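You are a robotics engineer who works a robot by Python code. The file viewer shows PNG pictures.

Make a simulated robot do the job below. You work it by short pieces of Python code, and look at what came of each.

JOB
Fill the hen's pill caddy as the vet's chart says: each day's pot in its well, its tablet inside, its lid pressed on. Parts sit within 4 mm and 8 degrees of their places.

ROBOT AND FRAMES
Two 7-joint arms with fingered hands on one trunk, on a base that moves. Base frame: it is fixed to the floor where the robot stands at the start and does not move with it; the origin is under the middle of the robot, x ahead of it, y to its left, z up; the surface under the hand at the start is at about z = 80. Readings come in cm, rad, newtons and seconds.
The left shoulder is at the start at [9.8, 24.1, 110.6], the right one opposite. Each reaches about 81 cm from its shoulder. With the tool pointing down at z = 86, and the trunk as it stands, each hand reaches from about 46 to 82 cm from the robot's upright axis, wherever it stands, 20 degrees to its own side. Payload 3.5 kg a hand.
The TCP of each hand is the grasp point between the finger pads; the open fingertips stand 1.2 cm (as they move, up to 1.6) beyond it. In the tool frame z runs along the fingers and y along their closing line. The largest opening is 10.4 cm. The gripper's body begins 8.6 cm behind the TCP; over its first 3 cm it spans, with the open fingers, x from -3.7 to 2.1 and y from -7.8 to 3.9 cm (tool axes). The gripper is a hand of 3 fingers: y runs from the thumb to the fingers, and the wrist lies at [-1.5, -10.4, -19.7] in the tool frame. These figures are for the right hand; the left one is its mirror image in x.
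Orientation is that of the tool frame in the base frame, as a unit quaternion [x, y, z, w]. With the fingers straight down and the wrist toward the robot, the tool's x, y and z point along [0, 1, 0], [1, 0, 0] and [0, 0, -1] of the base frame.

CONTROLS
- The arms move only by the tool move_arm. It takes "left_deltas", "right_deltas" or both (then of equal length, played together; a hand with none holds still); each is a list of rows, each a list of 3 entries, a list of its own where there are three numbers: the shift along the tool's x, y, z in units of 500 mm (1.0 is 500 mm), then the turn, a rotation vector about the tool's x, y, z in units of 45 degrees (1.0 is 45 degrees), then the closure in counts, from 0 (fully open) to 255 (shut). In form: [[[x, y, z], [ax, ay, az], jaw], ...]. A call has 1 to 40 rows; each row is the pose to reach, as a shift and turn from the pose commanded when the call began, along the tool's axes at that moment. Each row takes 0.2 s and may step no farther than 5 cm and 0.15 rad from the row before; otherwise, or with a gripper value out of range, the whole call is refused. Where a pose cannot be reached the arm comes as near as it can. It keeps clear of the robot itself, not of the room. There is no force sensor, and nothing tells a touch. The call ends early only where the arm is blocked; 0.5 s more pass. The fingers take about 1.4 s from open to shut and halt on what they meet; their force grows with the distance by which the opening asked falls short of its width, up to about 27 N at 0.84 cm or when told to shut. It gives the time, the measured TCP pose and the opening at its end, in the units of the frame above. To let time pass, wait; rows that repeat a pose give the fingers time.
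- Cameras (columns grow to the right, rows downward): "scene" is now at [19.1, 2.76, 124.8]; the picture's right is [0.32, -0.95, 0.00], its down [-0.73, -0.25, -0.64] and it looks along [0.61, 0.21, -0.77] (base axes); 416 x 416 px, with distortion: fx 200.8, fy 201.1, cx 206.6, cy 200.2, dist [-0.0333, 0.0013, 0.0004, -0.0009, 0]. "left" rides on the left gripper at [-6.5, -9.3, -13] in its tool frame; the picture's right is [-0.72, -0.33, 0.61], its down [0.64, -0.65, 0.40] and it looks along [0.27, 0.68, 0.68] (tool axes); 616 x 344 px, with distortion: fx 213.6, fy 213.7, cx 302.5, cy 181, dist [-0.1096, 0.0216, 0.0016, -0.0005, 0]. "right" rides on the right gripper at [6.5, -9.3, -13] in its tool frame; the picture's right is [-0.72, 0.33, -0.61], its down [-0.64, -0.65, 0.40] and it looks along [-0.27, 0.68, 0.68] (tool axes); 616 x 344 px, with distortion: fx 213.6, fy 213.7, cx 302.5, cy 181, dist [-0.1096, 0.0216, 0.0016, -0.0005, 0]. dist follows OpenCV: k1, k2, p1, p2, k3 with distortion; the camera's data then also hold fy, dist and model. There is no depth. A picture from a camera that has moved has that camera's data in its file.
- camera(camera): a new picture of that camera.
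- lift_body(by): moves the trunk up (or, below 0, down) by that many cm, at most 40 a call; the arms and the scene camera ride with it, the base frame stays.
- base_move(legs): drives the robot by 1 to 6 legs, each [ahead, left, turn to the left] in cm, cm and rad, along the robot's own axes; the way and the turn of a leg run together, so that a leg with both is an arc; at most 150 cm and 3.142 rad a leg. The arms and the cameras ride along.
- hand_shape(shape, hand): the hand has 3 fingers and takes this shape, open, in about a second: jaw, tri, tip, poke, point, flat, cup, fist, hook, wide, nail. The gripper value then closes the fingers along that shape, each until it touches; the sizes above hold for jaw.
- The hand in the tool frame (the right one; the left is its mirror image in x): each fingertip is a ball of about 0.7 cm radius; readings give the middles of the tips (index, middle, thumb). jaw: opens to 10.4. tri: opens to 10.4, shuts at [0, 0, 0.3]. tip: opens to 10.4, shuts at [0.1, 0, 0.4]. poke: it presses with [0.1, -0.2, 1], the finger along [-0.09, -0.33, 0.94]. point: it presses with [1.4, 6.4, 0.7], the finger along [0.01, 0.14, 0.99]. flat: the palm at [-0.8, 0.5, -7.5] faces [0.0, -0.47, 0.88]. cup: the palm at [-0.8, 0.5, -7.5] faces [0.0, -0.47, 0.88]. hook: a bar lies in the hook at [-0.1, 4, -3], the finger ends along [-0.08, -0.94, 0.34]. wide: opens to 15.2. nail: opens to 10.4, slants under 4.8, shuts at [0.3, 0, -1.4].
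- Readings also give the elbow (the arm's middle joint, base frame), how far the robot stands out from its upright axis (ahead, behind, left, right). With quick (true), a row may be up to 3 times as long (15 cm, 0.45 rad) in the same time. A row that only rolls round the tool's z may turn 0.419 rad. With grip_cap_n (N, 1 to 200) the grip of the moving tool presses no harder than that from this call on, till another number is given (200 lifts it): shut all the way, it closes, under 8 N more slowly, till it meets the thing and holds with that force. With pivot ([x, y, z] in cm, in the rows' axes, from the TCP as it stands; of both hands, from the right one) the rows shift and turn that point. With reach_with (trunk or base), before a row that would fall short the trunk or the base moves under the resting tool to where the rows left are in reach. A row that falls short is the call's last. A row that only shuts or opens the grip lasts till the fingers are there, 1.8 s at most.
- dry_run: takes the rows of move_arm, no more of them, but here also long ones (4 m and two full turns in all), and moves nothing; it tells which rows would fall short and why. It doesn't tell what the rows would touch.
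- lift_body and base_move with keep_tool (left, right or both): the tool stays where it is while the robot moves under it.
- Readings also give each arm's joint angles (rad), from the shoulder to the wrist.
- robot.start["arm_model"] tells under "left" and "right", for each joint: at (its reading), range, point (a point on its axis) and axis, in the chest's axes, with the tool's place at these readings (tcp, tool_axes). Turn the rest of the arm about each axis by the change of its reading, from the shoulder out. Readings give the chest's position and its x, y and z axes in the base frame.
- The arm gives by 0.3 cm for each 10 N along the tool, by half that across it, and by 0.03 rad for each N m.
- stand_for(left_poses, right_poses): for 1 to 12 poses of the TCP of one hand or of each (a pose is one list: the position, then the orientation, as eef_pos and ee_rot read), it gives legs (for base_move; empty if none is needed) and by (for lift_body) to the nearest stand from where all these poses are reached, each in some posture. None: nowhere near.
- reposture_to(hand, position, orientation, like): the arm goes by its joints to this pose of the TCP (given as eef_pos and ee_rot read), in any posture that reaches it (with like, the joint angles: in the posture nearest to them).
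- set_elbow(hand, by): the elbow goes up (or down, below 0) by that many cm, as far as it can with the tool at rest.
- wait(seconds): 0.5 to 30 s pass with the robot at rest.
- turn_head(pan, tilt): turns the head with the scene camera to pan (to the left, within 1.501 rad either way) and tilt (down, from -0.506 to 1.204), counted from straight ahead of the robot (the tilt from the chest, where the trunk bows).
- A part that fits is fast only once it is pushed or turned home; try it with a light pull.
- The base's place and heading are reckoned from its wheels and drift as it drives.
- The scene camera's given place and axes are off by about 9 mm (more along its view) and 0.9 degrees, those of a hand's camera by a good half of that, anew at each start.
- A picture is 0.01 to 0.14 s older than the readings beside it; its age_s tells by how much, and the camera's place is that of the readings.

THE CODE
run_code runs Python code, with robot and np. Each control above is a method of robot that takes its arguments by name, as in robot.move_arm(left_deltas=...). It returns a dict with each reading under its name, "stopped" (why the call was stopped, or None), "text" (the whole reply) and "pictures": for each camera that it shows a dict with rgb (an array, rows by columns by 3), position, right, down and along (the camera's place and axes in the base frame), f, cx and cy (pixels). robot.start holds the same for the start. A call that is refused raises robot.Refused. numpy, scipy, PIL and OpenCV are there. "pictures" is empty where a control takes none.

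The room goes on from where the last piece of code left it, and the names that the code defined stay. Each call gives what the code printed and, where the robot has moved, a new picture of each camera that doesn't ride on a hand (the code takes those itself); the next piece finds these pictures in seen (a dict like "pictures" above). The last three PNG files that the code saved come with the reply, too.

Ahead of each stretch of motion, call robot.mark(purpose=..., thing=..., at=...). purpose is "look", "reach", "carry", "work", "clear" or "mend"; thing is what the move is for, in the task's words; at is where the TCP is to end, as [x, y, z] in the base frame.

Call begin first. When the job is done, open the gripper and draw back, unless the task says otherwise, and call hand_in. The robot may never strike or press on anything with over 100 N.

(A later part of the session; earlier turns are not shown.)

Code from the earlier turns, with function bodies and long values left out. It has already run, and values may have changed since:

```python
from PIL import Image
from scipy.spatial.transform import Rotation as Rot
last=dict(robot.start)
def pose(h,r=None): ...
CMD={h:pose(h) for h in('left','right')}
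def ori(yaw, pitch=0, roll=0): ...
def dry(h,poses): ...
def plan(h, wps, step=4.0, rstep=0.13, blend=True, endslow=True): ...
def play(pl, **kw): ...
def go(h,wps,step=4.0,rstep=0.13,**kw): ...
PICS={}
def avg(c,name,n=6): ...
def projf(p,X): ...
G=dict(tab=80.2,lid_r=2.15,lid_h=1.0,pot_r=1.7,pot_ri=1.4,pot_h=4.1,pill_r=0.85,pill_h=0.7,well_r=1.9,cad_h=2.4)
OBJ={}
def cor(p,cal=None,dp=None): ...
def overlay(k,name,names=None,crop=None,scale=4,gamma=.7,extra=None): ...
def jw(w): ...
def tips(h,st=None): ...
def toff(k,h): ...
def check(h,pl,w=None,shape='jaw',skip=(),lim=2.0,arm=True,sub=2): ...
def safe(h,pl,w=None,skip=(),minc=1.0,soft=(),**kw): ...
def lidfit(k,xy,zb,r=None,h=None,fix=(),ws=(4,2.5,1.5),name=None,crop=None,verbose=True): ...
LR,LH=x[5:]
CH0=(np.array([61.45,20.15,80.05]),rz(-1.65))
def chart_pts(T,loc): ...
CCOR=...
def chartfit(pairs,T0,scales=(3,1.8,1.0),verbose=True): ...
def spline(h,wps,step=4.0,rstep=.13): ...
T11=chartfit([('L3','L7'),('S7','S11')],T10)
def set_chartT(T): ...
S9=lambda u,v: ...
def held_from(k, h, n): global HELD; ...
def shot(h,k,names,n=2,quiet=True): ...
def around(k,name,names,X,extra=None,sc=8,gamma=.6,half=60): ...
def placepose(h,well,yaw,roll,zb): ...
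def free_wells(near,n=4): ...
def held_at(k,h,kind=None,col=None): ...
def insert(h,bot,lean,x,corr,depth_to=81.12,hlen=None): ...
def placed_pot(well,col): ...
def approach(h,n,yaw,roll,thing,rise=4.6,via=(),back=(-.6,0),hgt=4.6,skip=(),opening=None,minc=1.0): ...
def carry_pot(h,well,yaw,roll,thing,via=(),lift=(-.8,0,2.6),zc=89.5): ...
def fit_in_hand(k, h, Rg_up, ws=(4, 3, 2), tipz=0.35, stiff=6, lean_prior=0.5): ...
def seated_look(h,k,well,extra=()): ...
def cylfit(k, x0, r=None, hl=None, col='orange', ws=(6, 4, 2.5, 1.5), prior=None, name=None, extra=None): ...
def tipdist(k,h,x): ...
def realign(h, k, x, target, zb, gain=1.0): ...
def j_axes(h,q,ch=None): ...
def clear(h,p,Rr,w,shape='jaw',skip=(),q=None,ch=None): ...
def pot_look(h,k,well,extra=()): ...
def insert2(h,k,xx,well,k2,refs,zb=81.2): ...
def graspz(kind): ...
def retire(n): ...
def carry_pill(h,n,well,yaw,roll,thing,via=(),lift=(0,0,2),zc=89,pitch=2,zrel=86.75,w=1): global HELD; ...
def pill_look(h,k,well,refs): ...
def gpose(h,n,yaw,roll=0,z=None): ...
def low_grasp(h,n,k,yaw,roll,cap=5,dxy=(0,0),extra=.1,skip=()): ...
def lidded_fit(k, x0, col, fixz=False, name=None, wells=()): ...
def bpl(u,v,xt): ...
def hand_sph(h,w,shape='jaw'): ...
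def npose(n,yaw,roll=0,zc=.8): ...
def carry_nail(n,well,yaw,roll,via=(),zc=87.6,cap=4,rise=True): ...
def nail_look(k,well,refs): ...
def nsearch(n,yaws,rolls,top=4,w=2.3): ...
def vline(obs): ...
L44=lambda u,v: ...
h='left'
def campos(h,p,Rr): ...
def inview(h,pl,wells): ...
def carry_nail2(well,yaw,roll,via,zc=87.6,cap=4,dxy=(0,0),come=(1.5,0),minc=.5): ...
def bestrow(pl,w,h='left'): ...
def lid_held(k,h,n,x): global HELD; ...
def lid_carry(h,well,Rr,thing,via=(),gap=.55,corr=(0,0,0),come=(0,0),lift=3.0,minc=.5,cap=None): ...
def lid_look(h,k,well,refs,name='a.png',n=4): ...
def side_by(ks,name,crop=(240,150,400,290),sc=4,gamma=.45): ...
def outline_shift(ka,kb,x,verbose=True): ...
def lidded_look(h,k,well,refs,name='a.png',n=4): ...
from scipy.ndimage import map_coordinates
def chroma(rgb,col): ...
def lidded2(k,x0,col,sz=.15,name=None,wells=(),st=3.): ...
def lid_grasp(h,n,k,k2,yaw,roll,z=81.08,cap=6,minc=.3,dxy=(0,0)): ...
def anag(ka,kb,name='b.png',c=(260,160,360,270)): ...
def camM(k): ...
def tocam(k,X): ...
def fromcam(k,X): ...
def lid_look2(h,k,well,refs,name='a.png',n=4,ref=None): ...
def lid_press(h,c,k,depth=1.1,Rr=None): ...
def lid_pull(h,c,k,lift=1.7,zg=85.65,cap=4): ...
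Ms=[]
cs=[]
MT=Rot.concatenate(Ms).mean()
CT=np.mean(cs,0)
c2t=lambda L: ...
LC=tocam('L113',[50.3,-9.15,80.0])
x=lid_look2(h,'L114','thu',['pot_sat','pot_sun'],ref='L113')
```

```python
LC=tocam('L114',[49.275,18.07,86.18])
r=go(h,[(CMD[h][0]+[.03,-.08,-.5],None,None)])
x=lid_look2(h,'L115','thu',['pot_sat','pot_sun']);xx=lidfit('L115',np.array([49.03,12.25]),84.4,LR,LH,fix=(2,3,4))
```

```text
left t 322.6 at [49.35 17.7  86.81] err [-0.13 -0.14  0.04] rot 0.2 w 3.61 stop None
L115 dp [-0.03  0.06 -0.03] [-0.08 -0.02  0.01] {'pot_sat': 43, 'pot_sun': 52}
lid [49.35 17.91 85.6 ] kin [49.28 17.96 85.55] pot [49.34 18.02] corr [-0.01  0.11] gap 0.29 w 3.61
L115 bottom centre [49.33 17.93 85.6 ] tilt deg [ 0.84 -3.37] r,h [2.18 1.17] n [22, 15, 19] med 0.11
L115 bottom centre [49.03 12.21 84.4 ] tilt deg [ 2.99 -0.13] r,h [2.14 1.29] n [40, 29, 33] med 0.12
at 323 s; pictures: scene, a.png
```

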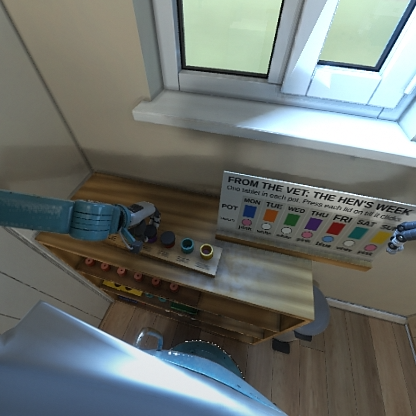

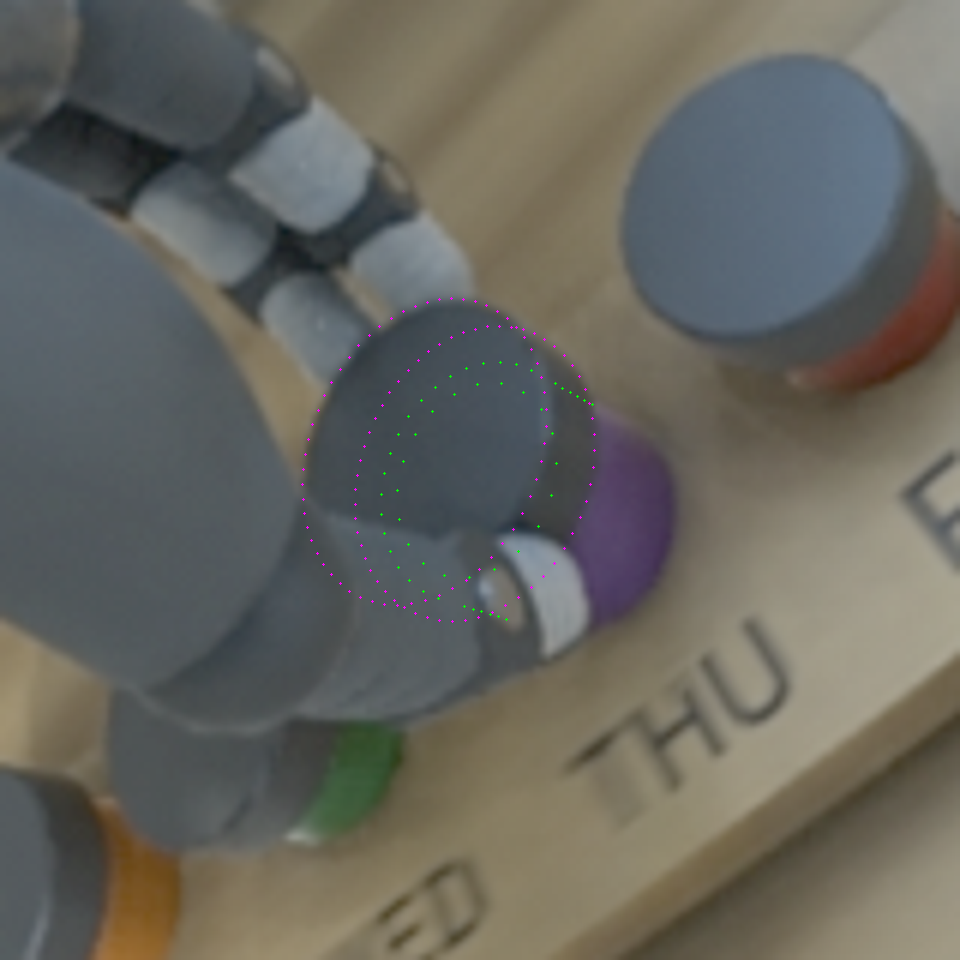

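```python
r=go(h,[(CMD[h][0]+[0,.07,-.12],None,None),(CMD[h][0]+[0,.07,-.75],None,None,.35)])
x=lid_look2(h,'L116','thu',['pot_sat','pot_sun'],ref='L115')
```

```text
left t 323.7 at [49.44 17.78 86.22] err [-0.04 -0.13  0.2 ] rot 0.2 w 3.63 stop None
L116 dp [-0.02 -0.05 -0.01] [ 0.05 -0.01 -0.05] {'pot_sat': 43, 'pot_sun': 52}
lid [49.3  18.04 84.9 ] kin [49.37 18.04 84.96] pot [49.34 18.01] corr [ 0.03 -0.03] gap -0.41 w 3.63
L116 bottom centre [49.3  18.07 84.9 ] tilt deg [ 0.89 -3.74] r,h [2.18 1.17] n [22, 16, 19] med 0.12
at 324 s; pictures: scene, a.png, b.png
```

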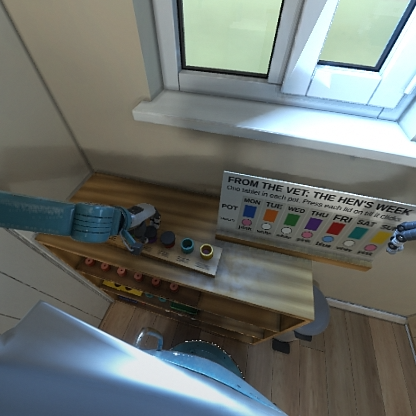

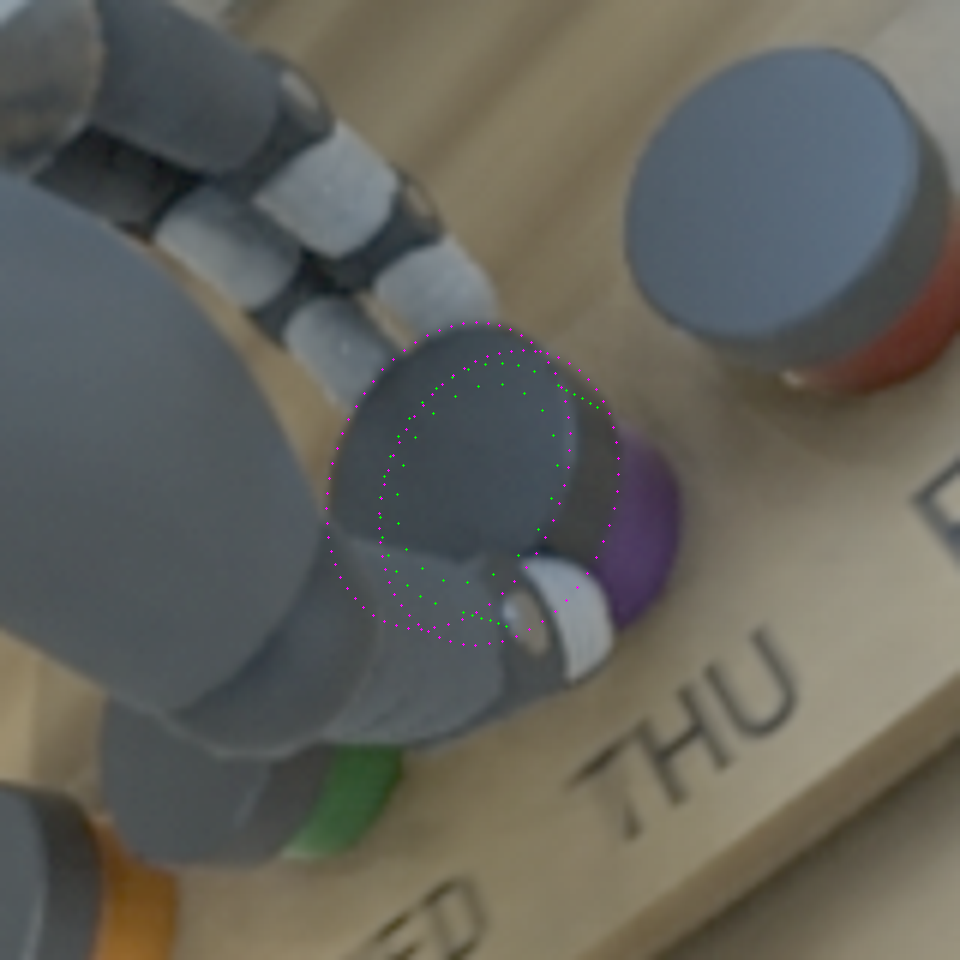

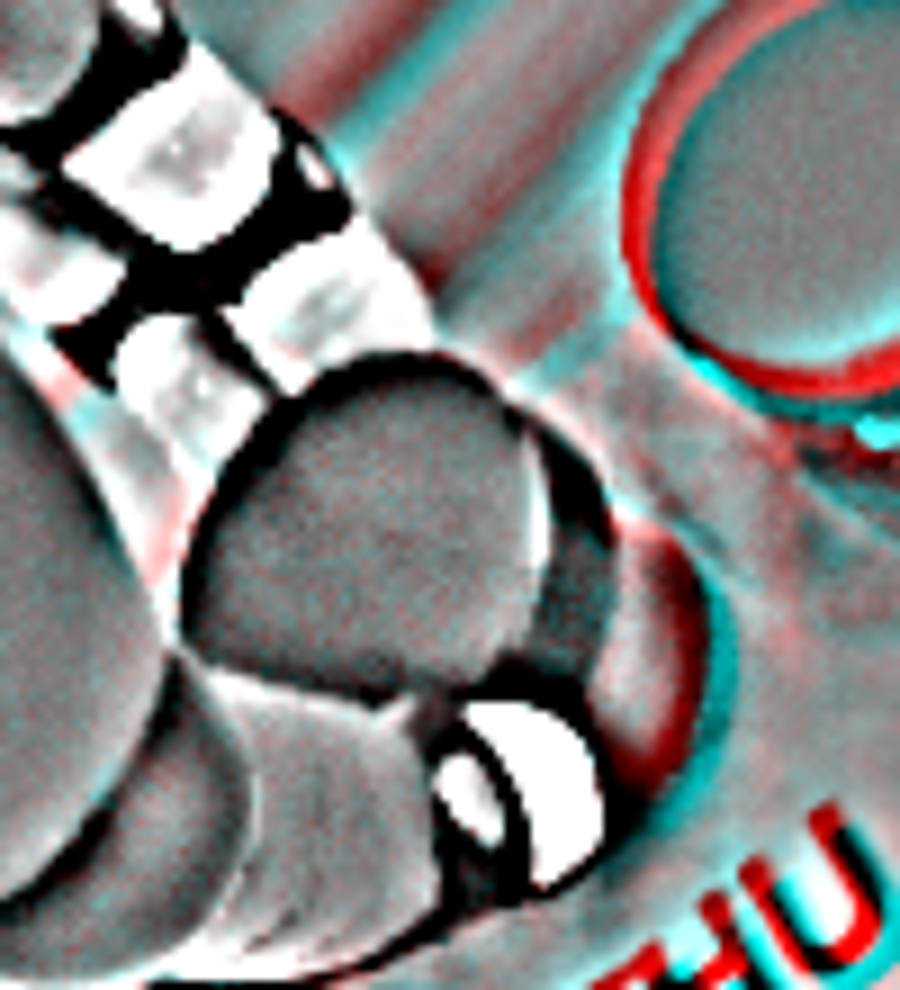

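```python
robot.mark(purpose='work',thing='lid (Thursday)',at=[49.3,18.0,86.9])
r=go(h,[(CMD[h][0]+[0.03,.03,-.25],None,None),(None,None,jw(5.4))])
r=go(h,[(np.r_[CMD[h][0][:2],87.55],None,None,1.0)])
xa,xb=lidded_look(h,'L117','thu',['pot_sat','pot_sun'])
```

```text
left t 325.1 at [49.51 17.84 85.91] err [-0.   -0.1   0.14] rot 0.2 w 5.29 stop None
left t 325.9 at [49.53 17.74 87.56] err [ 0.02 -0.2   0.01] rot 0.2 w 5.34 stop None
L117 dp [ 0.04 -0.02  0.06] [-0.07 -0.04 -0.01] {'pot_sat': 44, 'pot_sun': 52}
L117 bottom centre [49.27 18.11 84.59] tilt deg [ 0.94 -0.91] r,h [2.18 1.17] n [25, 15, 24] med 0.08
L117 bottom centre [49.39 18.14 84.45] tilt deg [ 0.21 -0.67] r,h [2.18 1.17] n [25, 15, 24] med 0.08
pot [49.34 18.01] well [49.5  18.15] toff [ 0.04 -0.21 -0.05]
at 326 s; pictures: scene, a.png
```

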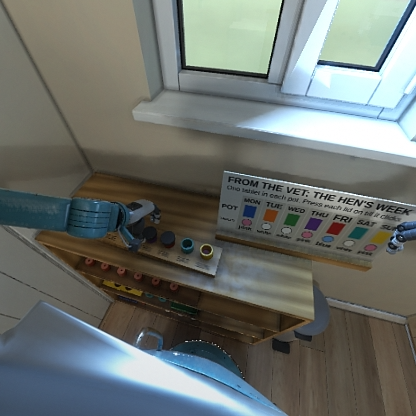

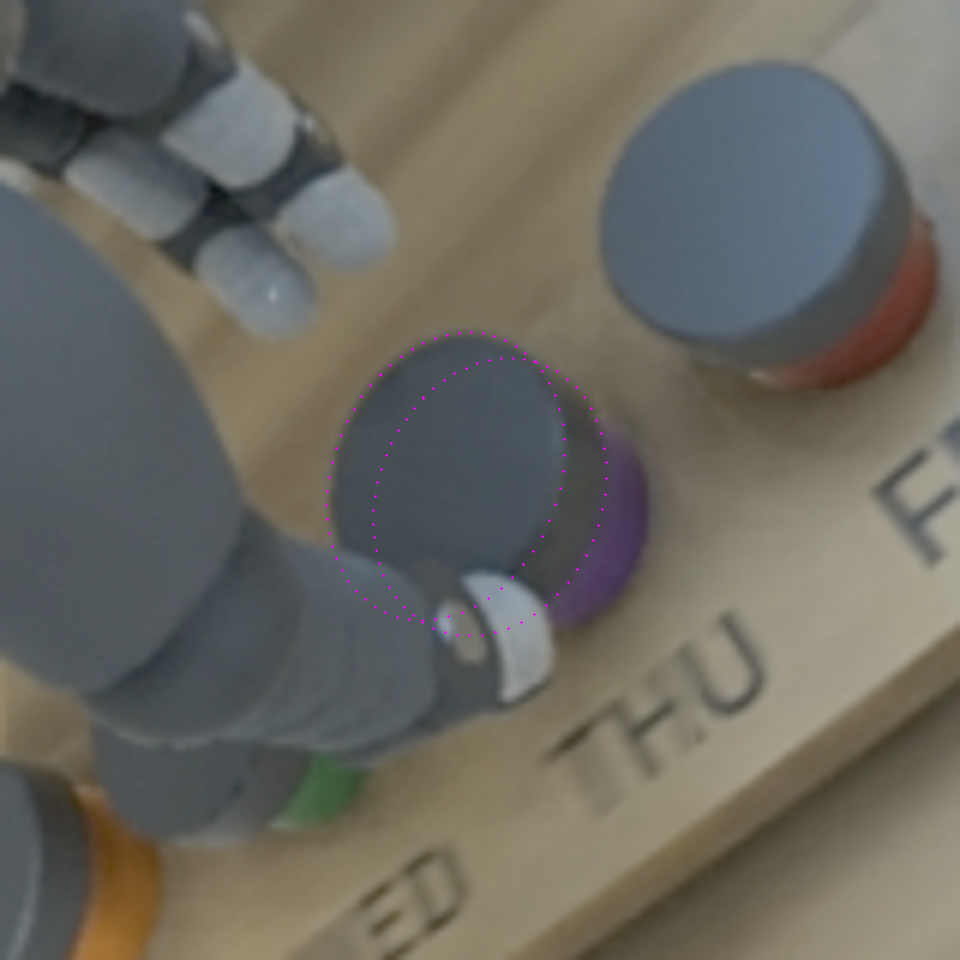

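```python
c=[49.48,18.14];p=lid_press(h,c,'L117')
shot(h,'L118',[],n=2);around('L118','b.png',[],np.r_[c,84.5],sc=5,half=70,gamma=.5)
pg,pa=lid_pull(h,c,'L117')
shot(h,'L119',['pot_sat','pot_sun'],n=4)
x=lidded2('L119',[c[0],c[1],G['tab']+1.22+1.55,0,0],'purple',name='a.png',wells=['thu']);print(OBJ['thu']['xy'],toff('L119',h))
```

```text
left t 329.2 at [49.39 17.92 86.73] err [ 0.08 -0.28  0.93] rot 0.5 w 0.45 stop None
[[-0.56, 0.64, 0.31], [1.1, 0.73, 0.29], [0.02, -0.6, 0.17]] [49.68 18.07 86.48]
left t 331.4 at [49.34 18.14 85.72] err [-0.11 -0.18  0.07] rot 0.2 w 5.29 stop None
left t 332.7 at [49.34 18.16 85.73] err [-0.11 -0.16  0.08] rot 0.2 w 3.76 stop None
left t 333.6 at [49.29 18.19 87.41] err [-0.16 -0.13  0.06] rot 0.2 w 3.81 stop None
rose [-0.05  0.03  1.68]
L119 dp [-0.04 -0.07  0.04] [ 0.04 -0.12 -0.05] {'pot_sat': 44, 'pot_sun': 52}
pot bottom [49.36 18.18 82.62] tilt [-0.68 -0.89] top [49.31 18.11 87.19] n 37 36 med 0.12
[49.5  18.14] [-0.05 -0.14  0.11]
at 334 s; pictures: scene, b.png, a.png
```

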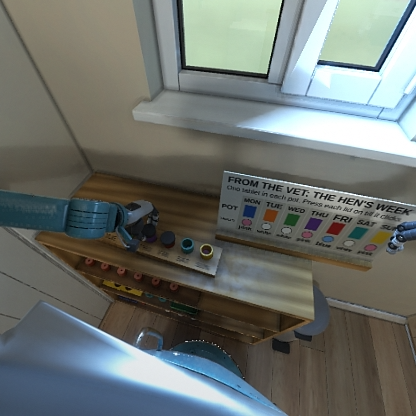

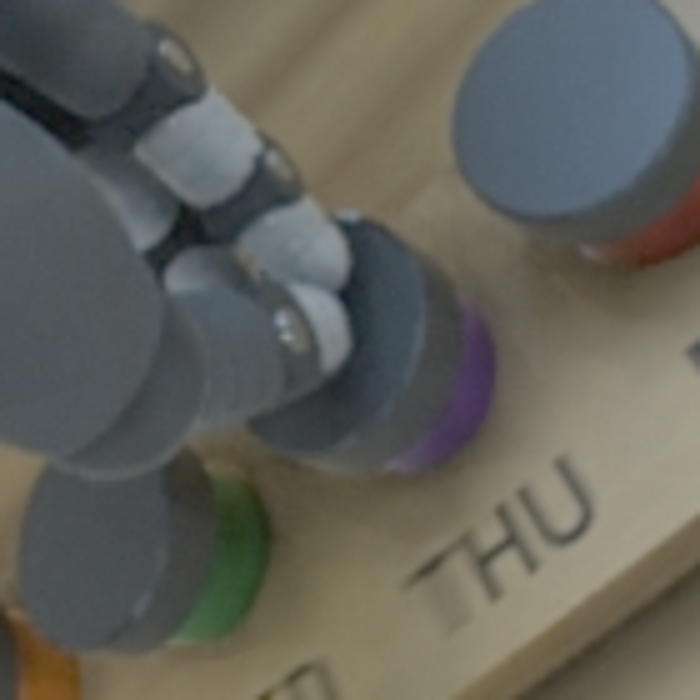

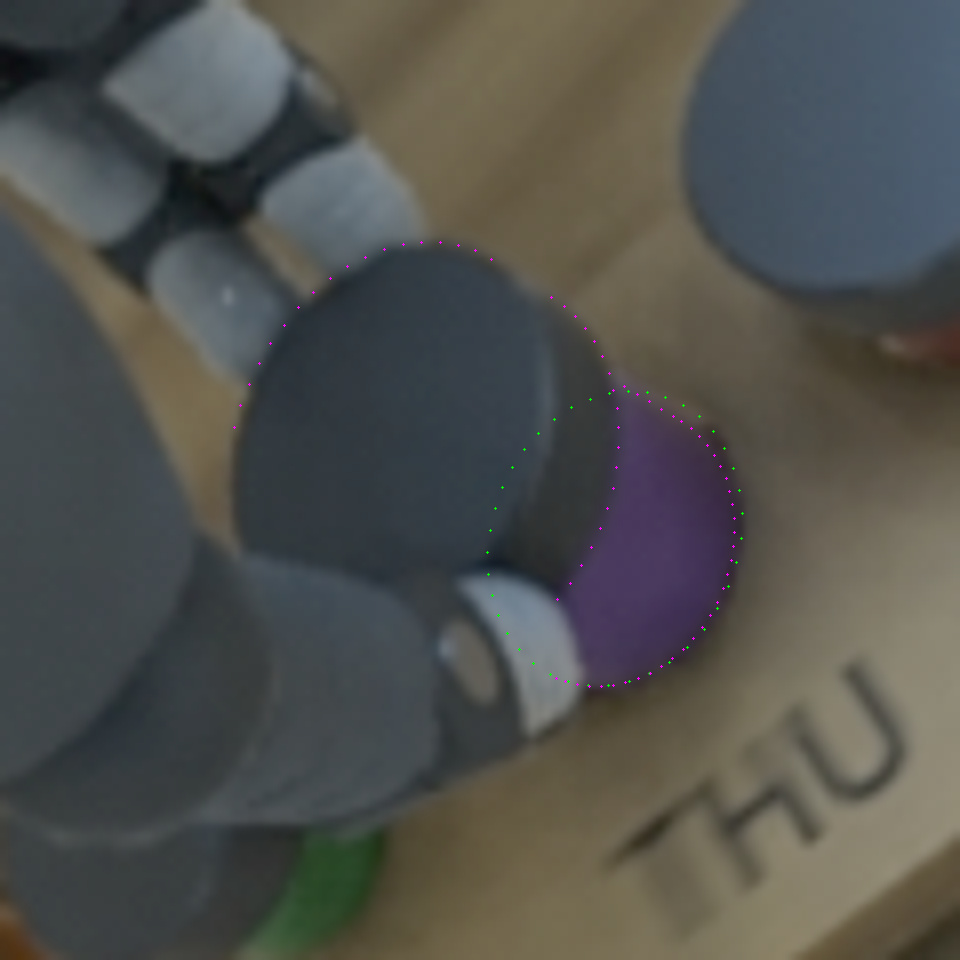

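```python
def rect(k,c,z,half=3.2,n=480,gamma=.55):
    p=cor(PICS[k]);u=np.linspace(-half,half,n);X,Y=np.meshgrid(u,u);P=np.c_[c[0]-Y.ravel(),c[1]-X.ravel(),np.full(n*n,z)];q=projf(p,P)
    im=np.stack([map_coordinates(p['rgb'][...,i].astype(float),[q[:,1],q[:,0]],order=3,mode='nearest') for i in range(3)],-1).reshape(n,n,3)
    return (255*(np.clip(im,0,255)/255)**gamma).astype('uint8')
z=G['tab']+G['cad_h']
Image.fromarray(np.hstack([rect(k,[49.2,17.8],z) for k in['L114','L119','L117']])).save('a.png')
for k in['L114','L115','L117','L119']:
    p=cor(PICS[k]);C=chroma(p['rgb'],'purple');out=[]
    for a in np.radians([170,190,210,230,250,270,290]):
        s=np.arange(1.0,2.6,.02);P=np.c_[49.5+s*np.cos(a),18.14+s*np.sin(a),np.full(len(s),z)];q=projf(p,P);pr=map_coordinates(C,[q[:,1],q[:,0]],order=1);m=(pr[:10].mean()+pr[-10:].mean())/2
        j=np.where((pr[:-1]>=m)&(pr[1:]<m))[0];out.append(round(s[j[0]],2) if len(j) else None)
    print(k,out)
```

```text
L114 [np.float64(1.88), np.float64(1.92), np.float64(1.9), np.float64(1.88), np.float64(1.8), np.float64(1.74), np.float64(1.72)]
L115 [np.float64(1.84), np.float64(1.9), np.float64(1.92), np.float64(1.9), np.float64(1.88), np.float64(1.76), np.float64(1.86)]
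L117 [np.float64(2.0), np.float64(1.98), np.float64(2.0), np.float64(1.94), np.float64(1.98), np.float64(1.98), np.float64(1.88)]
L119 [np.float64(1.8), np.float64(1.8), np.float64(1.76), np.float64(1.72), np.float64(1.66), np.float64(1.62), np.float64(1.6)]
at 334 s; pictures: a.png
```

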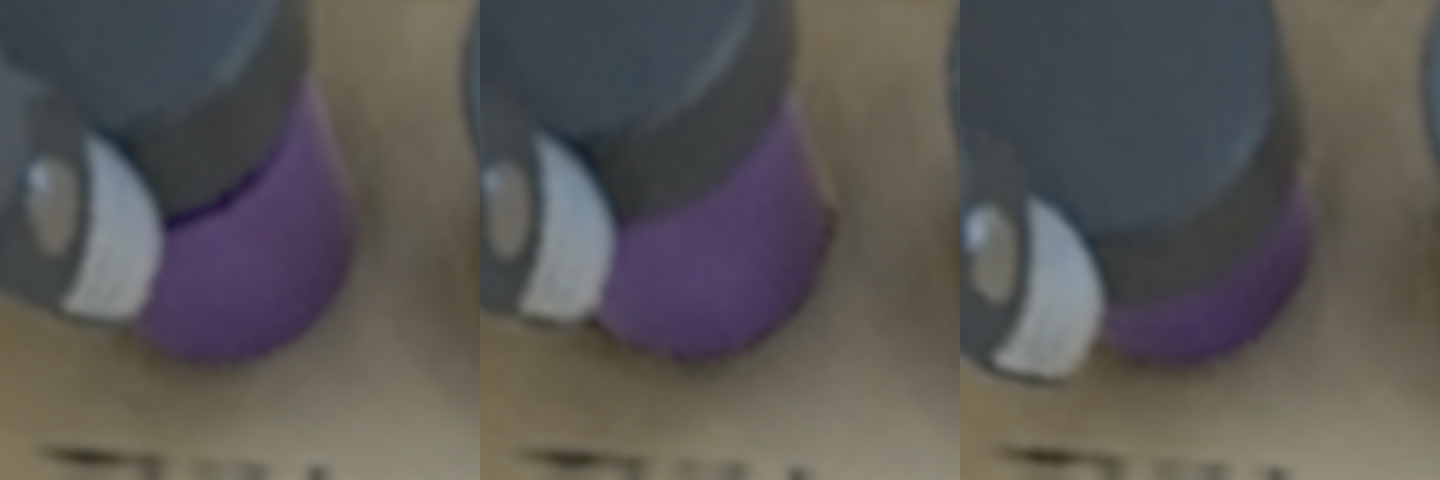

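```python
r=go(h,[(pg+[.05,0,2.2],None,None)])
shot(h,'L120',['pot_sat','pot_sun'],n=4)
x=lidded2('L120',[c[0],c[1],G['tab']+1.22+2.0,0,0],'purple',name='a.png',wells=['thu']);print(OBJ['thu']['xy'],toff('L120',h))
Image.fromarray(np.hstack([rect(k,[49.2,17.8],z) for k in['L114','L119','L120']])).save('b.png')
```

```text
left t 334.2 at [49.48 18.18 87.99] err [-0.02 -0.14  0.14] rot 0.3 w 3.81 stop None
L120 dp [-0.   -0.04  0.01] [-0.   -0.03 -0.08] {'pot_sat': 44, 'pot_sun': 52}
pot bottom [49.45 18.16 83.19] tilt [-0.41 -0.35] top [49.42 18.13 87.76] n 36 37 med 0.13
[49.5  18.14] [ 0.01 -0.16  0.15]
at 334 s; pictures: scene, a.png, b.png
```

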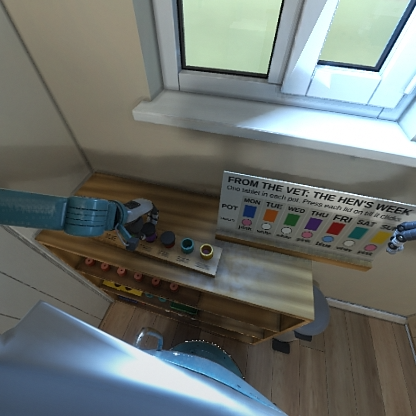

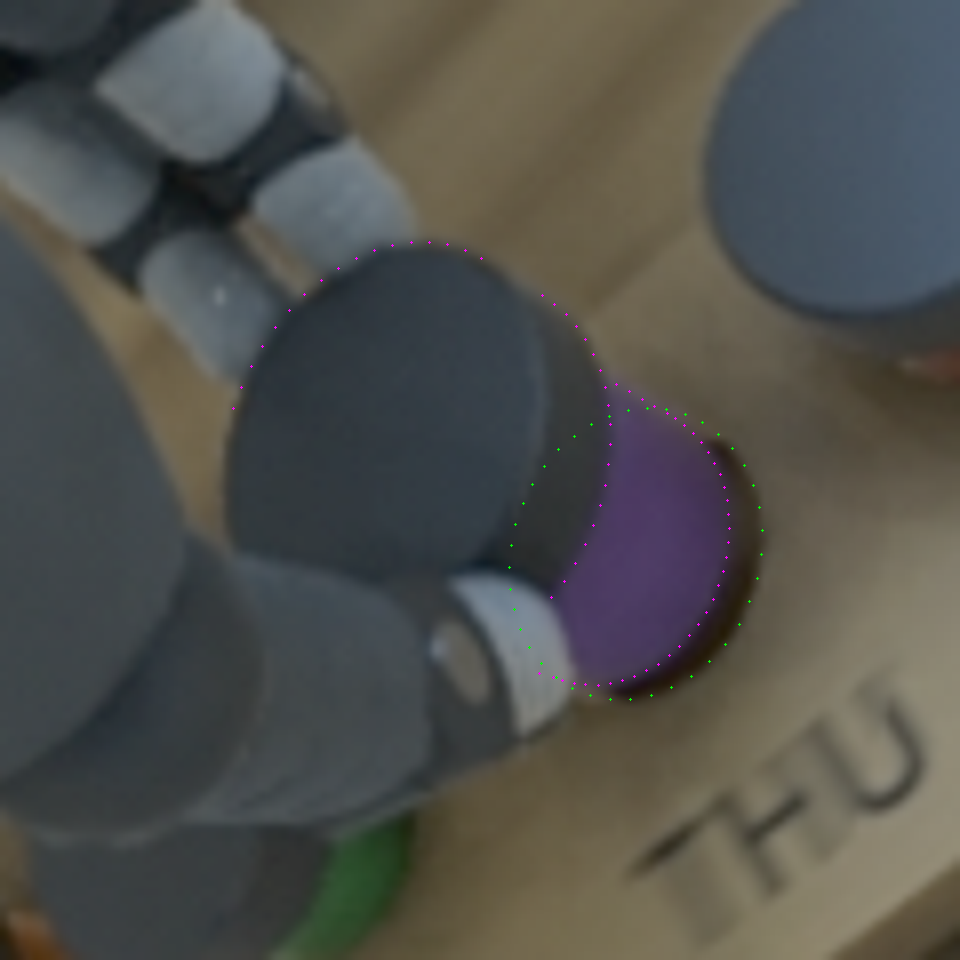

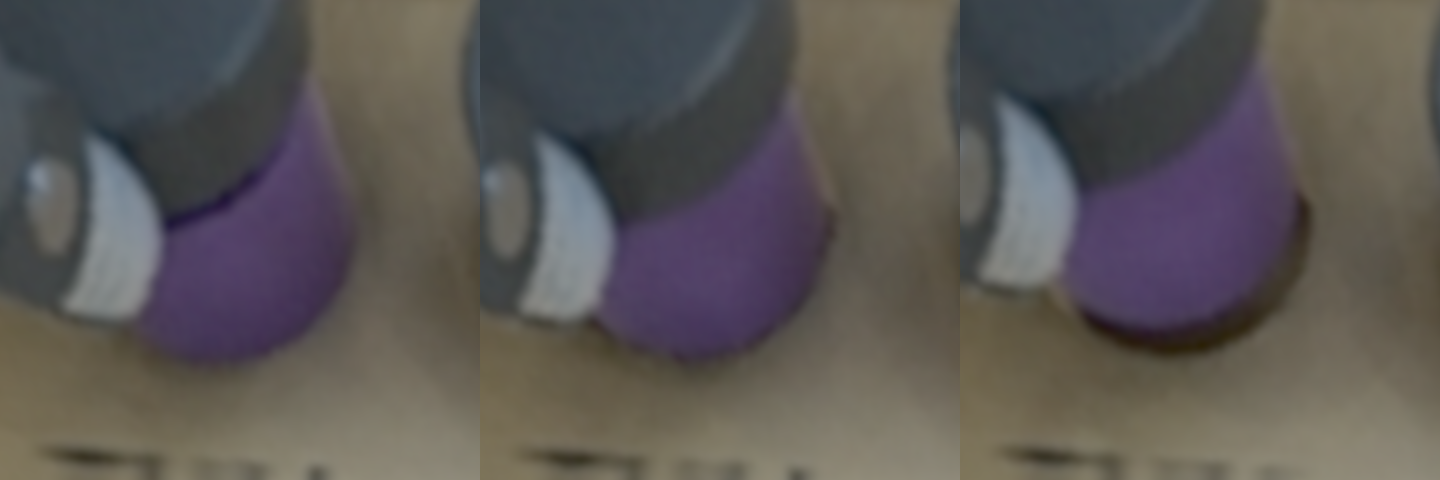

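```python
r=go(h,[(pg+[.12,-.02,1.6],None,None),(pg+[.12,-.02,.7],None,None,.45)])
shot(h,'L121',['pot_sat','pot_sun'],n=3);around('L121','a.png',['thu'],[49.5,18.1,84.5],sc=6,half=80,gamma=.5);anag('L120','L121')
```

```text
left t 335.2 at [49.34 18.16 86.43] err [-0.23 -0.14  0.08] rot 0.3 w 3.81 stop None
L121 dp [-0.06 -0.03  0.03] [-0.02 -0.11 -0.06] {'pot_sat': 43, 'pot_sun': 52}
at 335 s; pictures: scene, a.png, b.png
```

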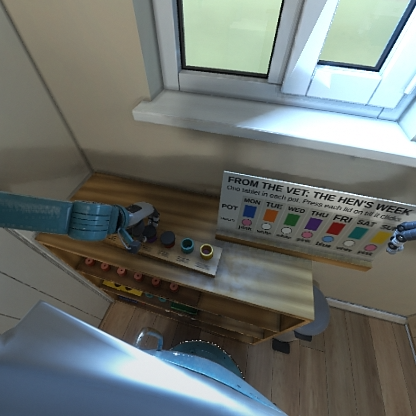

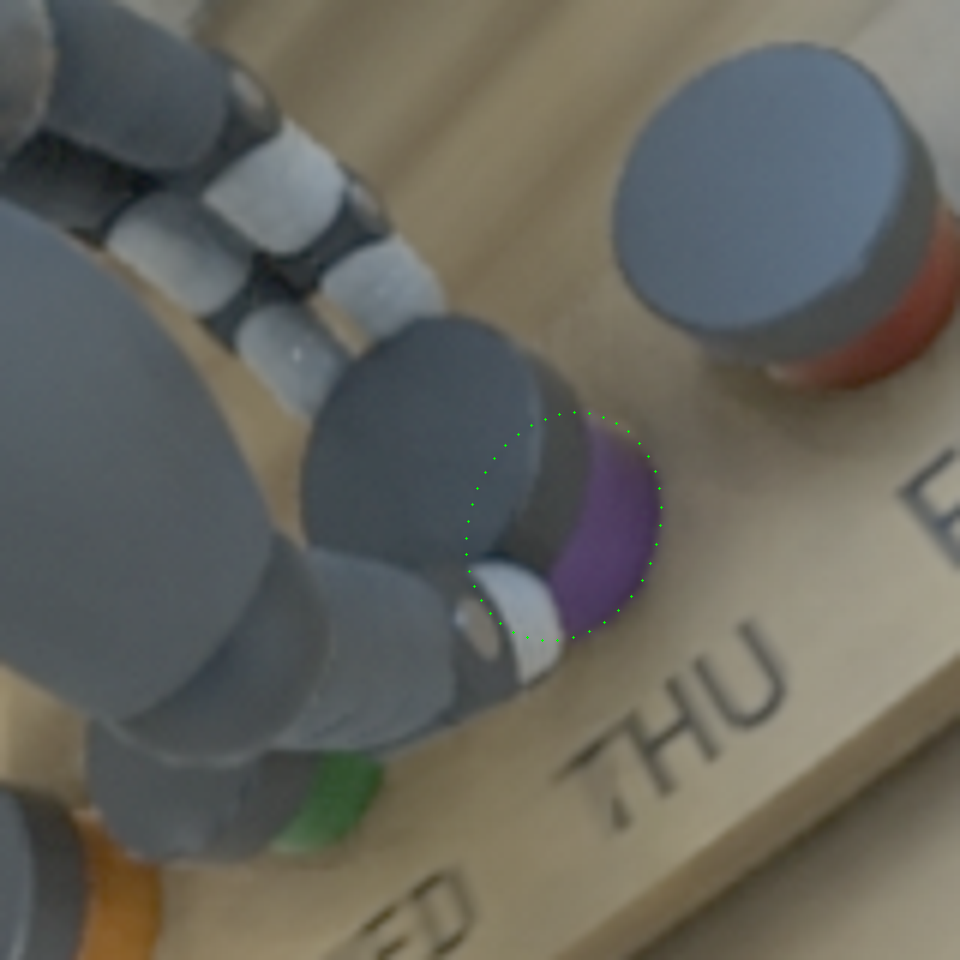

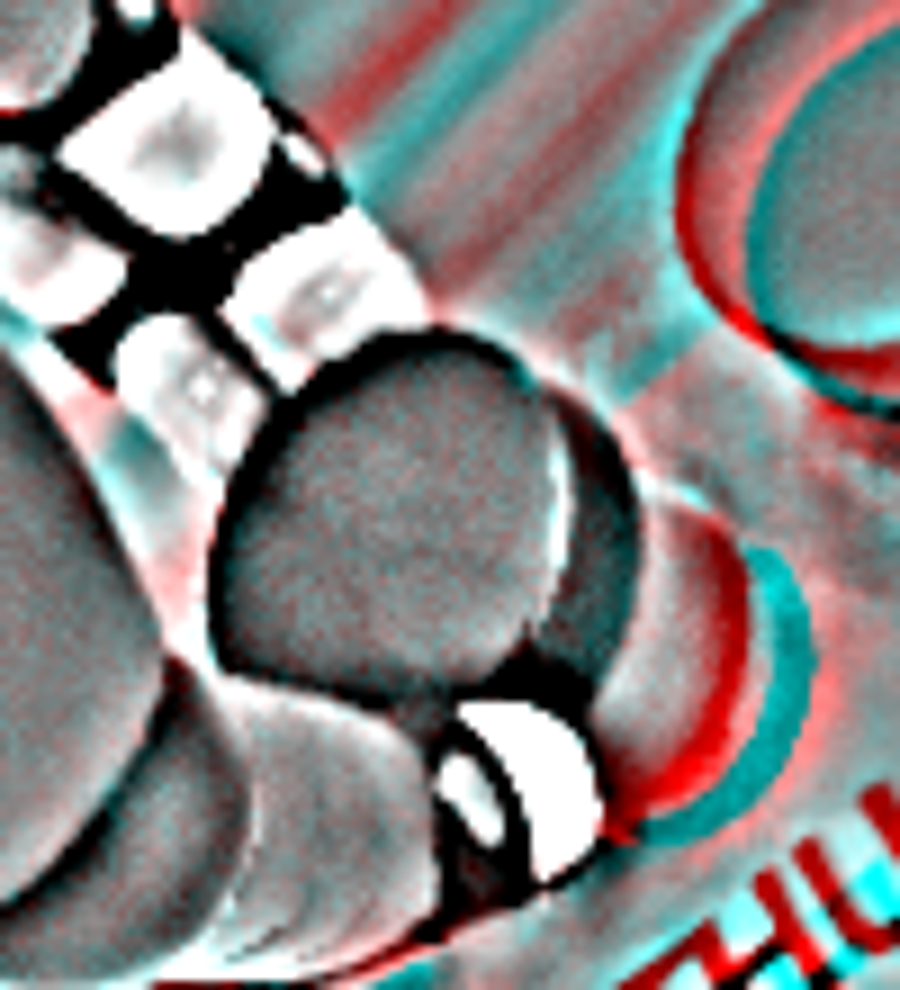

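```python
r=go(h,[(pg+[.16,-.02,.08],None,None,.4)])
robot.mark(purpose='clear',thing='lid (Thursday)',at=list(pg+[0,0,2.4]))
r=go(h,[(None,None,jw(5.5))])
OBJ['lid_thu']={'kind':'lid','xy':np.array([49.5,18.14]),'dz':4.5}
print(T11,CH0)
print({k:last[k] for k in ['right_eef_pos','right_ee_rot','robot x, y, heading','chest position','trunk travel left (down, up)','right_joint angles','right_elbow']})
print([k for k in PICS if k[0]=='S'])
```

```text
left t 335.9 at [49.64 18.35 85.8 ] err [0.03 0.05 0.07] rot 0.2 w 3.81 stop None
left t 337.3 at [49.64 18.35 85.83] err [0.03 0.05 0.1 ] rot 0.2 w 5.32 stop None
(array([ 58.13, -23.92,  79.84]), Rotation.from_matrix(array([[ 1.  ,  0.02,  0.01],
                            [-0.02,  1.  ,  0.  ],
                            [-0.01, -0.  ,  1.  ]]))) (array([61.45, 20.15, 80.05]), Rotation.from_matrix(array([[ 1.  ,  0.03,  0.  ],
                            [-0.03,  1.  , -0.  ],
                            [-0.  ,  0.  ,  1.  ]])))
{'right_eef_pos': [43.62, -37.37, 105.16], 'right_ee_rot': [0.461, 0.887, 0.002, 0.001], 'robot x, y, heading': [8.68, -4.48, -0.115], 'chest position': [12.46, -4.87, 123.26], 'trunk travel left (down, up)': [-32.5, 42.9], 'right_joint angles': [1.021, 1.515, -0.824, 2.3, 1.578, -1.012, 0.049], 'right_elbow': [12.08, -59.16, 122.04]}
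['S0', 'S1', 'S2', 'S3', 'S4', 'S5', 'S6', 'S7', 'S8', 'S9', 'S10', 'S11', 'S12', 'S13', 'S14', 'S15']
at 337 s; pictures: scene
```

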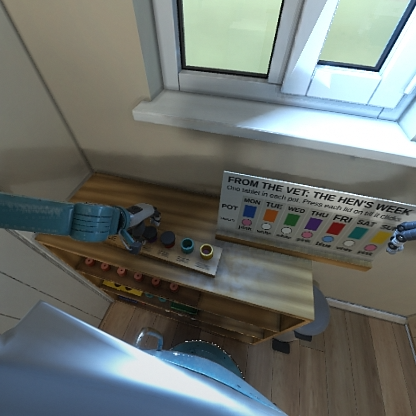

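```python
p=avg('scene','S16',6);p['name']='S16'
T16=chartfit([('S7','S16')],T11)
T15=chartfit([('S7','S15')],T11)
cc=chart_pts(T16,CCOR);overlay('S16','a.png',[],crop=(190,150,416,300),scale=5,extra=cc)
Rc=ori(-1,-6);gc=np.array([59.37,-24.1,102.0]);up=Rc.apply([0,0,-1]);print(up)
wps=[(CMD[h][0]+[0,0,2.6],None,None,1.5),([50,8,98],ori(-8,-2),jw(4)),([54,-14,108],Rc,jw(3)),(gc+up*5.5+[0,0,0],Rc,jw(3),2.5)]
pl=spline(h,wps);check(h,pl,skip=['table'],lim=6)
print(dry(h,[(x[0],x[1]) for x in pl]+[(gc,Rc),(gc+[0,0,3.3],Rc),(np.array([60.3,0,105.3]),Rc),(np.array([61.5,20,105.3]),Rc),(np.array([62.3,20,102]),Rc)]))
```

```text
noise 0.6489776014468607
chart foot centre [ 58.06 -24.15  80.02] yaw,pitch,roll [-0.68 -0.18  0.46] rms 0.09
[[ 54.29 -47.11  79.82]
 [ 54.83  -1.11  80.19]
 [ 61.29 -47.19  79.84]
 [ 61.83  -1.2   80.22]]
chart foot centre [ 58.07 -24.16  80.01] yaw,pitch,roll [-0.69 -0.21  0.43] rms 0.09
[[ 54.29 -47.12  79.82]
 [ 54.85  -1.12  80.17]
 [ 61.29 -47.2   79.85]
 [ 61.85  -1.21  80.2 ]]
[ 0.1  -0.    0.99]
left 18 rows; ikerr 0.0 q [ 1.67 -0.3  -1.35  0.98  0.91 -1.62  1.3 ] {'lid_thu': (0.4, 'thumb', 0), 'pot_thu': (0.7, 'thumb', 0), 'board': (1.4, 'finger', 15), 'sill': (1.6, 'finger', 17), 'caddy': (2.3, 'thumb', 0), 'lid_wed': (3.2, 'finger', 0), 'lidFri': (3.4, 'finger', 0), 'pot_wed': (3.7, 'finger', 0), 'potF': (3.9, 'finger', 0)}
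every row is in reach
left fingertips at the last pose, as now bent (base frame): [[65.6, 19.2, 101.3], [65.7, 20.9, 101.3], [58.7, 19.9, 102.2]]
at 337 s; pictures: scene, a.png
```

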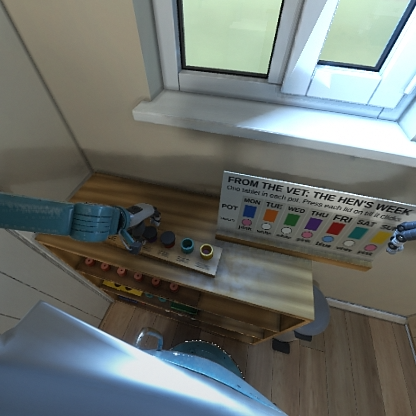

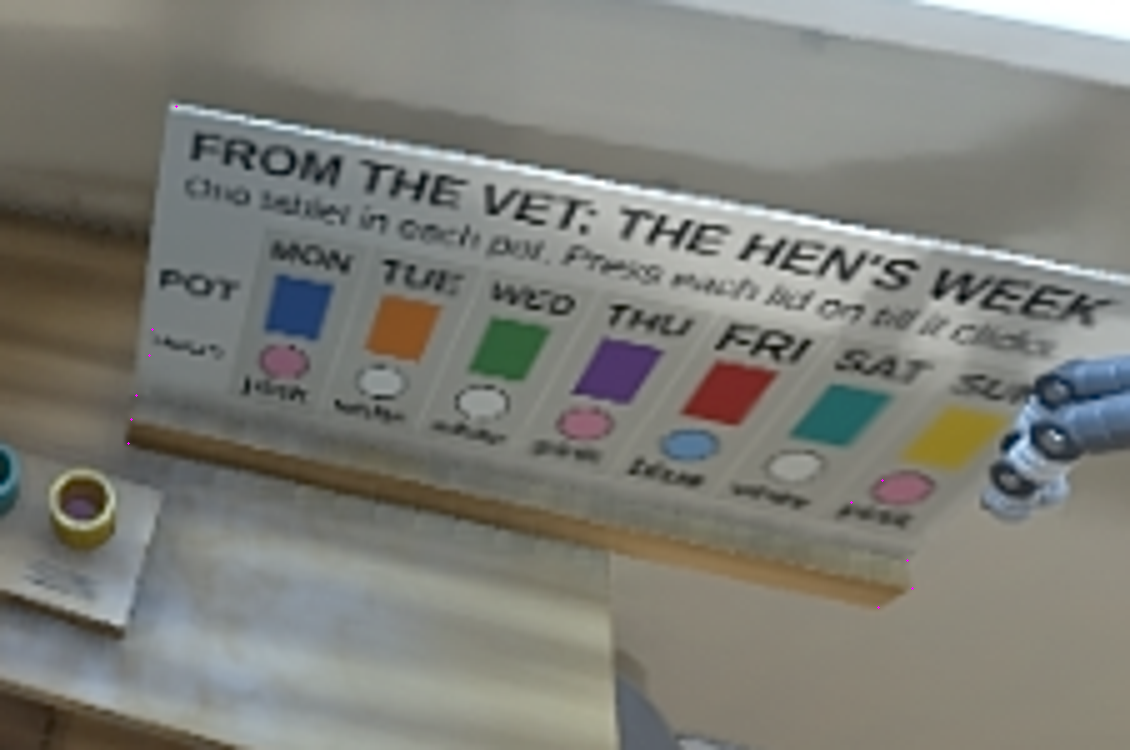

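```python
gc=np.array([59.35,-24.15,102.0])
wps=[(CMD[h][0]+[0,0,2.6],None,None,1.5),([50,8,98.5],ori(-6,-2),jw(4)),([54,-15,108.3],Rc,jw(3)),([57.8,-22.8,108],Rc,jw(3),2.5),(gc+up*5.2,Rc,jw(3),1.8)]
pl=spline(h,wps);check(h,pl,skip=['table'],lim=3)
robot.mark(purpose='reach',thing="vet's chart",at=list(gc))
r=play({h:pl[:2]});xa,xb=lidded_look(h,'L122','thu',['pot_sat','pot_sun'],name='b.png')
r=safe(h,pl[2:],skip=['table'],minc=.9);print(r['left_joint angles'],r['left_fingertips'])
shot(h,'L123',[],n=3);p=avg('scene','S17',3);p['name']='S17'
T17=chartfit([('L3','L123'),('S7','S17')],T11)
overlay('L123','a.png',[],scale=2,extra=np.r_[chart_pts(T17,CCOR),gc[None]])
```

```text
left 18 rows; ikerr 0.0 q [ 1.67 -0.3  -1.35  0.98  0.91 -1.62  1.31] {'lid_thu': (0.4, 'thumb', 0), 'pot_thu': (0.7, 'thumb', 0), 'sill': (1.6, 'finger', 17), 'board': (1.6, 'finger', 16), 'caddy': (2.3, 'thumb', 0)}
left t 338.2 at [49.74 18.07 87.88] err [ 0.13 -0.14  0.06] rot 0.3 w 5.32 stop None
L122 dp [-0.    0.   -0.04] [-0.01  0.04 -0.02] {'pot_sat': 44, 'pot_sun': 52}
L122 bottom centre [49.4  18.03 84.58] tilt deg [ 0.01 -0.37] r,h [2.12 1.17] n [28, 19, 26] med 0.1
L122 bottom centre [49.66 18.16 84.22] tilt deg [ 0.1  -0.14] r,h [2.18 1.17] n [28, 20, 26] med 0.11
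pot [49.34 18.01] well [49.5  18.14] toff [ 0.09 -0.15  0.08]
left 16 rows; ikerr 0.0 q [ 1.67 -0.3  -1.35  0.98  0.9  -1.62  1.31] {'sill': (1.6, 'finger', 15), 'board': (1.6, 'finger', 14)}
left t 341.9 at [ 59.94 -24.36 107.3 ] err [ 0.05 -0.2   0.13] rot 0.2 w 3.17 stop None
[1.81, -0.295, -1.553, 0.967, 1.154, -1.517, 1.37] [[-0.65, 2.21, 0.35], [1.05, 2.29, 0.46], [-0.04, -2.25, 0.31]]
noise 0.5280512623074651
chart foot centre [ 58.01 -24.08  80.07] yaw,pitch,roll [-1.14 -0.38 -0.26] rms 0.118
[[ 54.05 -47.01  80.15]
 [ 54.97  -1.02  79.94]
 [ 61.05 -47.15  80.2 ]
 [ 61.97  -1.16  79.99]]
at 342 s; pictures: scene, b.png, a.png
```

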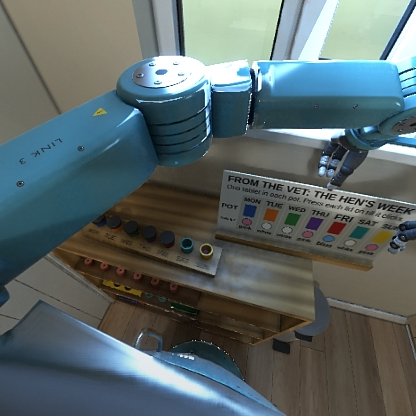

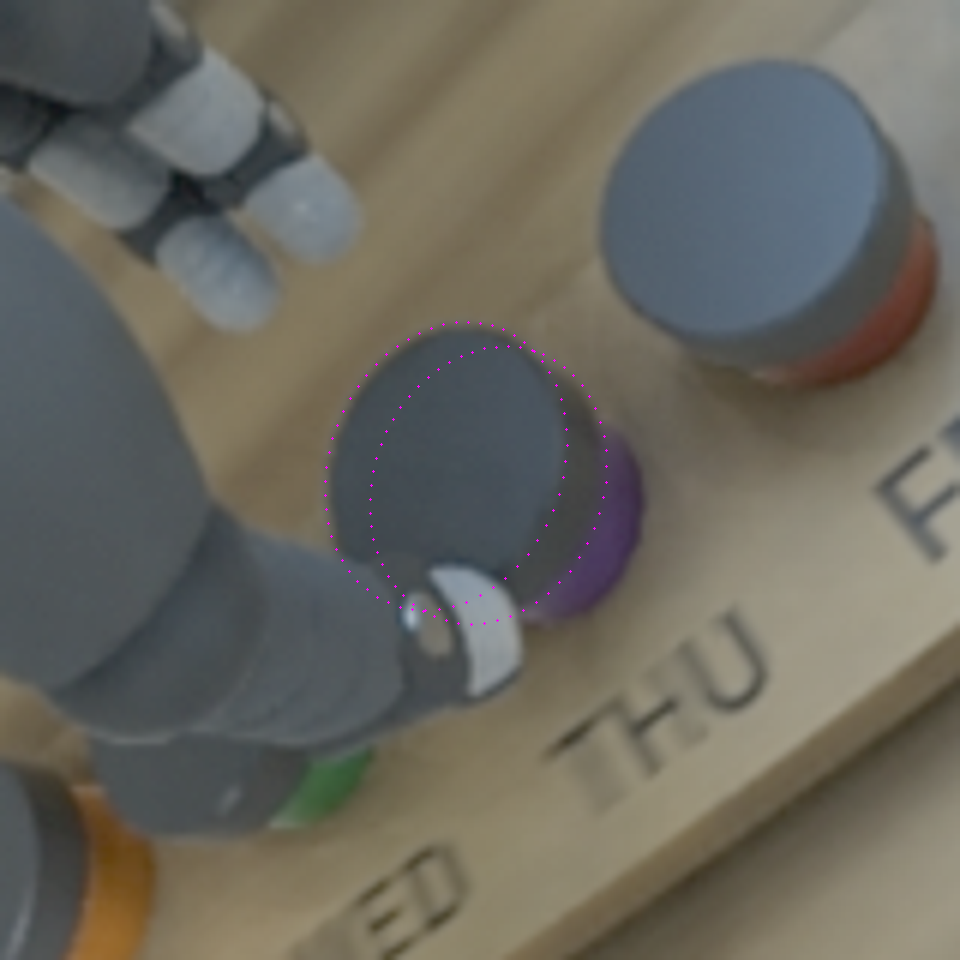

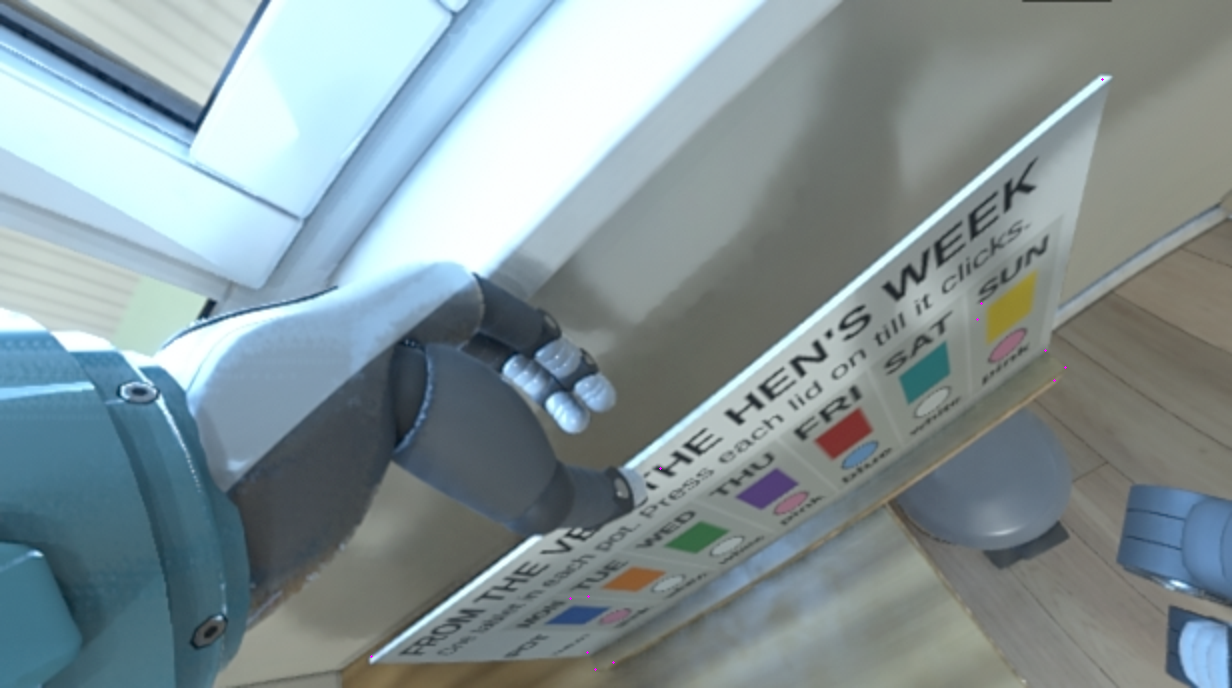

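```python
set_chartT(T17)
gc=np.array([59.2,-24.05,101.9])
pl=plan(h,[(gc+up*3.5,Rc,None,1.8),(gc,Rc,None,1.2)]);check(h,pl,skip=['table'],lim=3)
r=play({h:pl});print(tips(h))
r=go(h,[(None,None,255)],grip_cap_n=200);print(r['left_fingertips'],tips(h))
shot(h,'L124',[],n=3);p=avg('scene','S18',3);p['name']='S18'
T18=chartfit([('L3','L124'),('S7','S18')],T17)
overlay('L124','a.png',[],scale=2,extra=np.r_[chart_pts(T18,CCOR),gc[None]])
```

```text
left 5 rows; ikerr 0.0 q [ 1.72 -0.26 -1.62  1.07  1.09 -1.46  1.46] {'board': (1.0, 'finger', 1), 'sill': (1.7, 'finger', 0)}
left t 343.4 at [ 59.43 -24.24 101.96] err [ 0.23 -0.19  0.06] rot 0.4 w 3.17 stop None
[[ 61.59 -24.91 101.39]
 [ 61.67 -23.22 101.27]
 [ 57.16 -24.25 101.88]]
left t 345.5 at [ 59.22 -24.5  101.92] err [ 0.02 -0.45  0.02] rot 0.2 w 0.0 stop None
[[-0.54, 0.38, 0.3], [1.06, 0.52, 0.29], [0.01, -0.82, 0.25]] [[ 59.56 -25.04 101.58]
 [ 59.72 -23.45 101.58]
 [ 58.38 -24.48 101.76]]
noise 0.5251347038269536
chart foot centre [ 58.28 -23.74  79.91] yaw,pitch,roll [-2.15  0.26 -0.08] rms 0.13
[[ 53.92 -46.59  79.96]
 [ 55.65  -0.62  79.9 ]
 [ 60.92 -46.85  79.93]
 [ 62.64  -0.89  79.86]]
at 345 s; pictures: scene, a.png
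```

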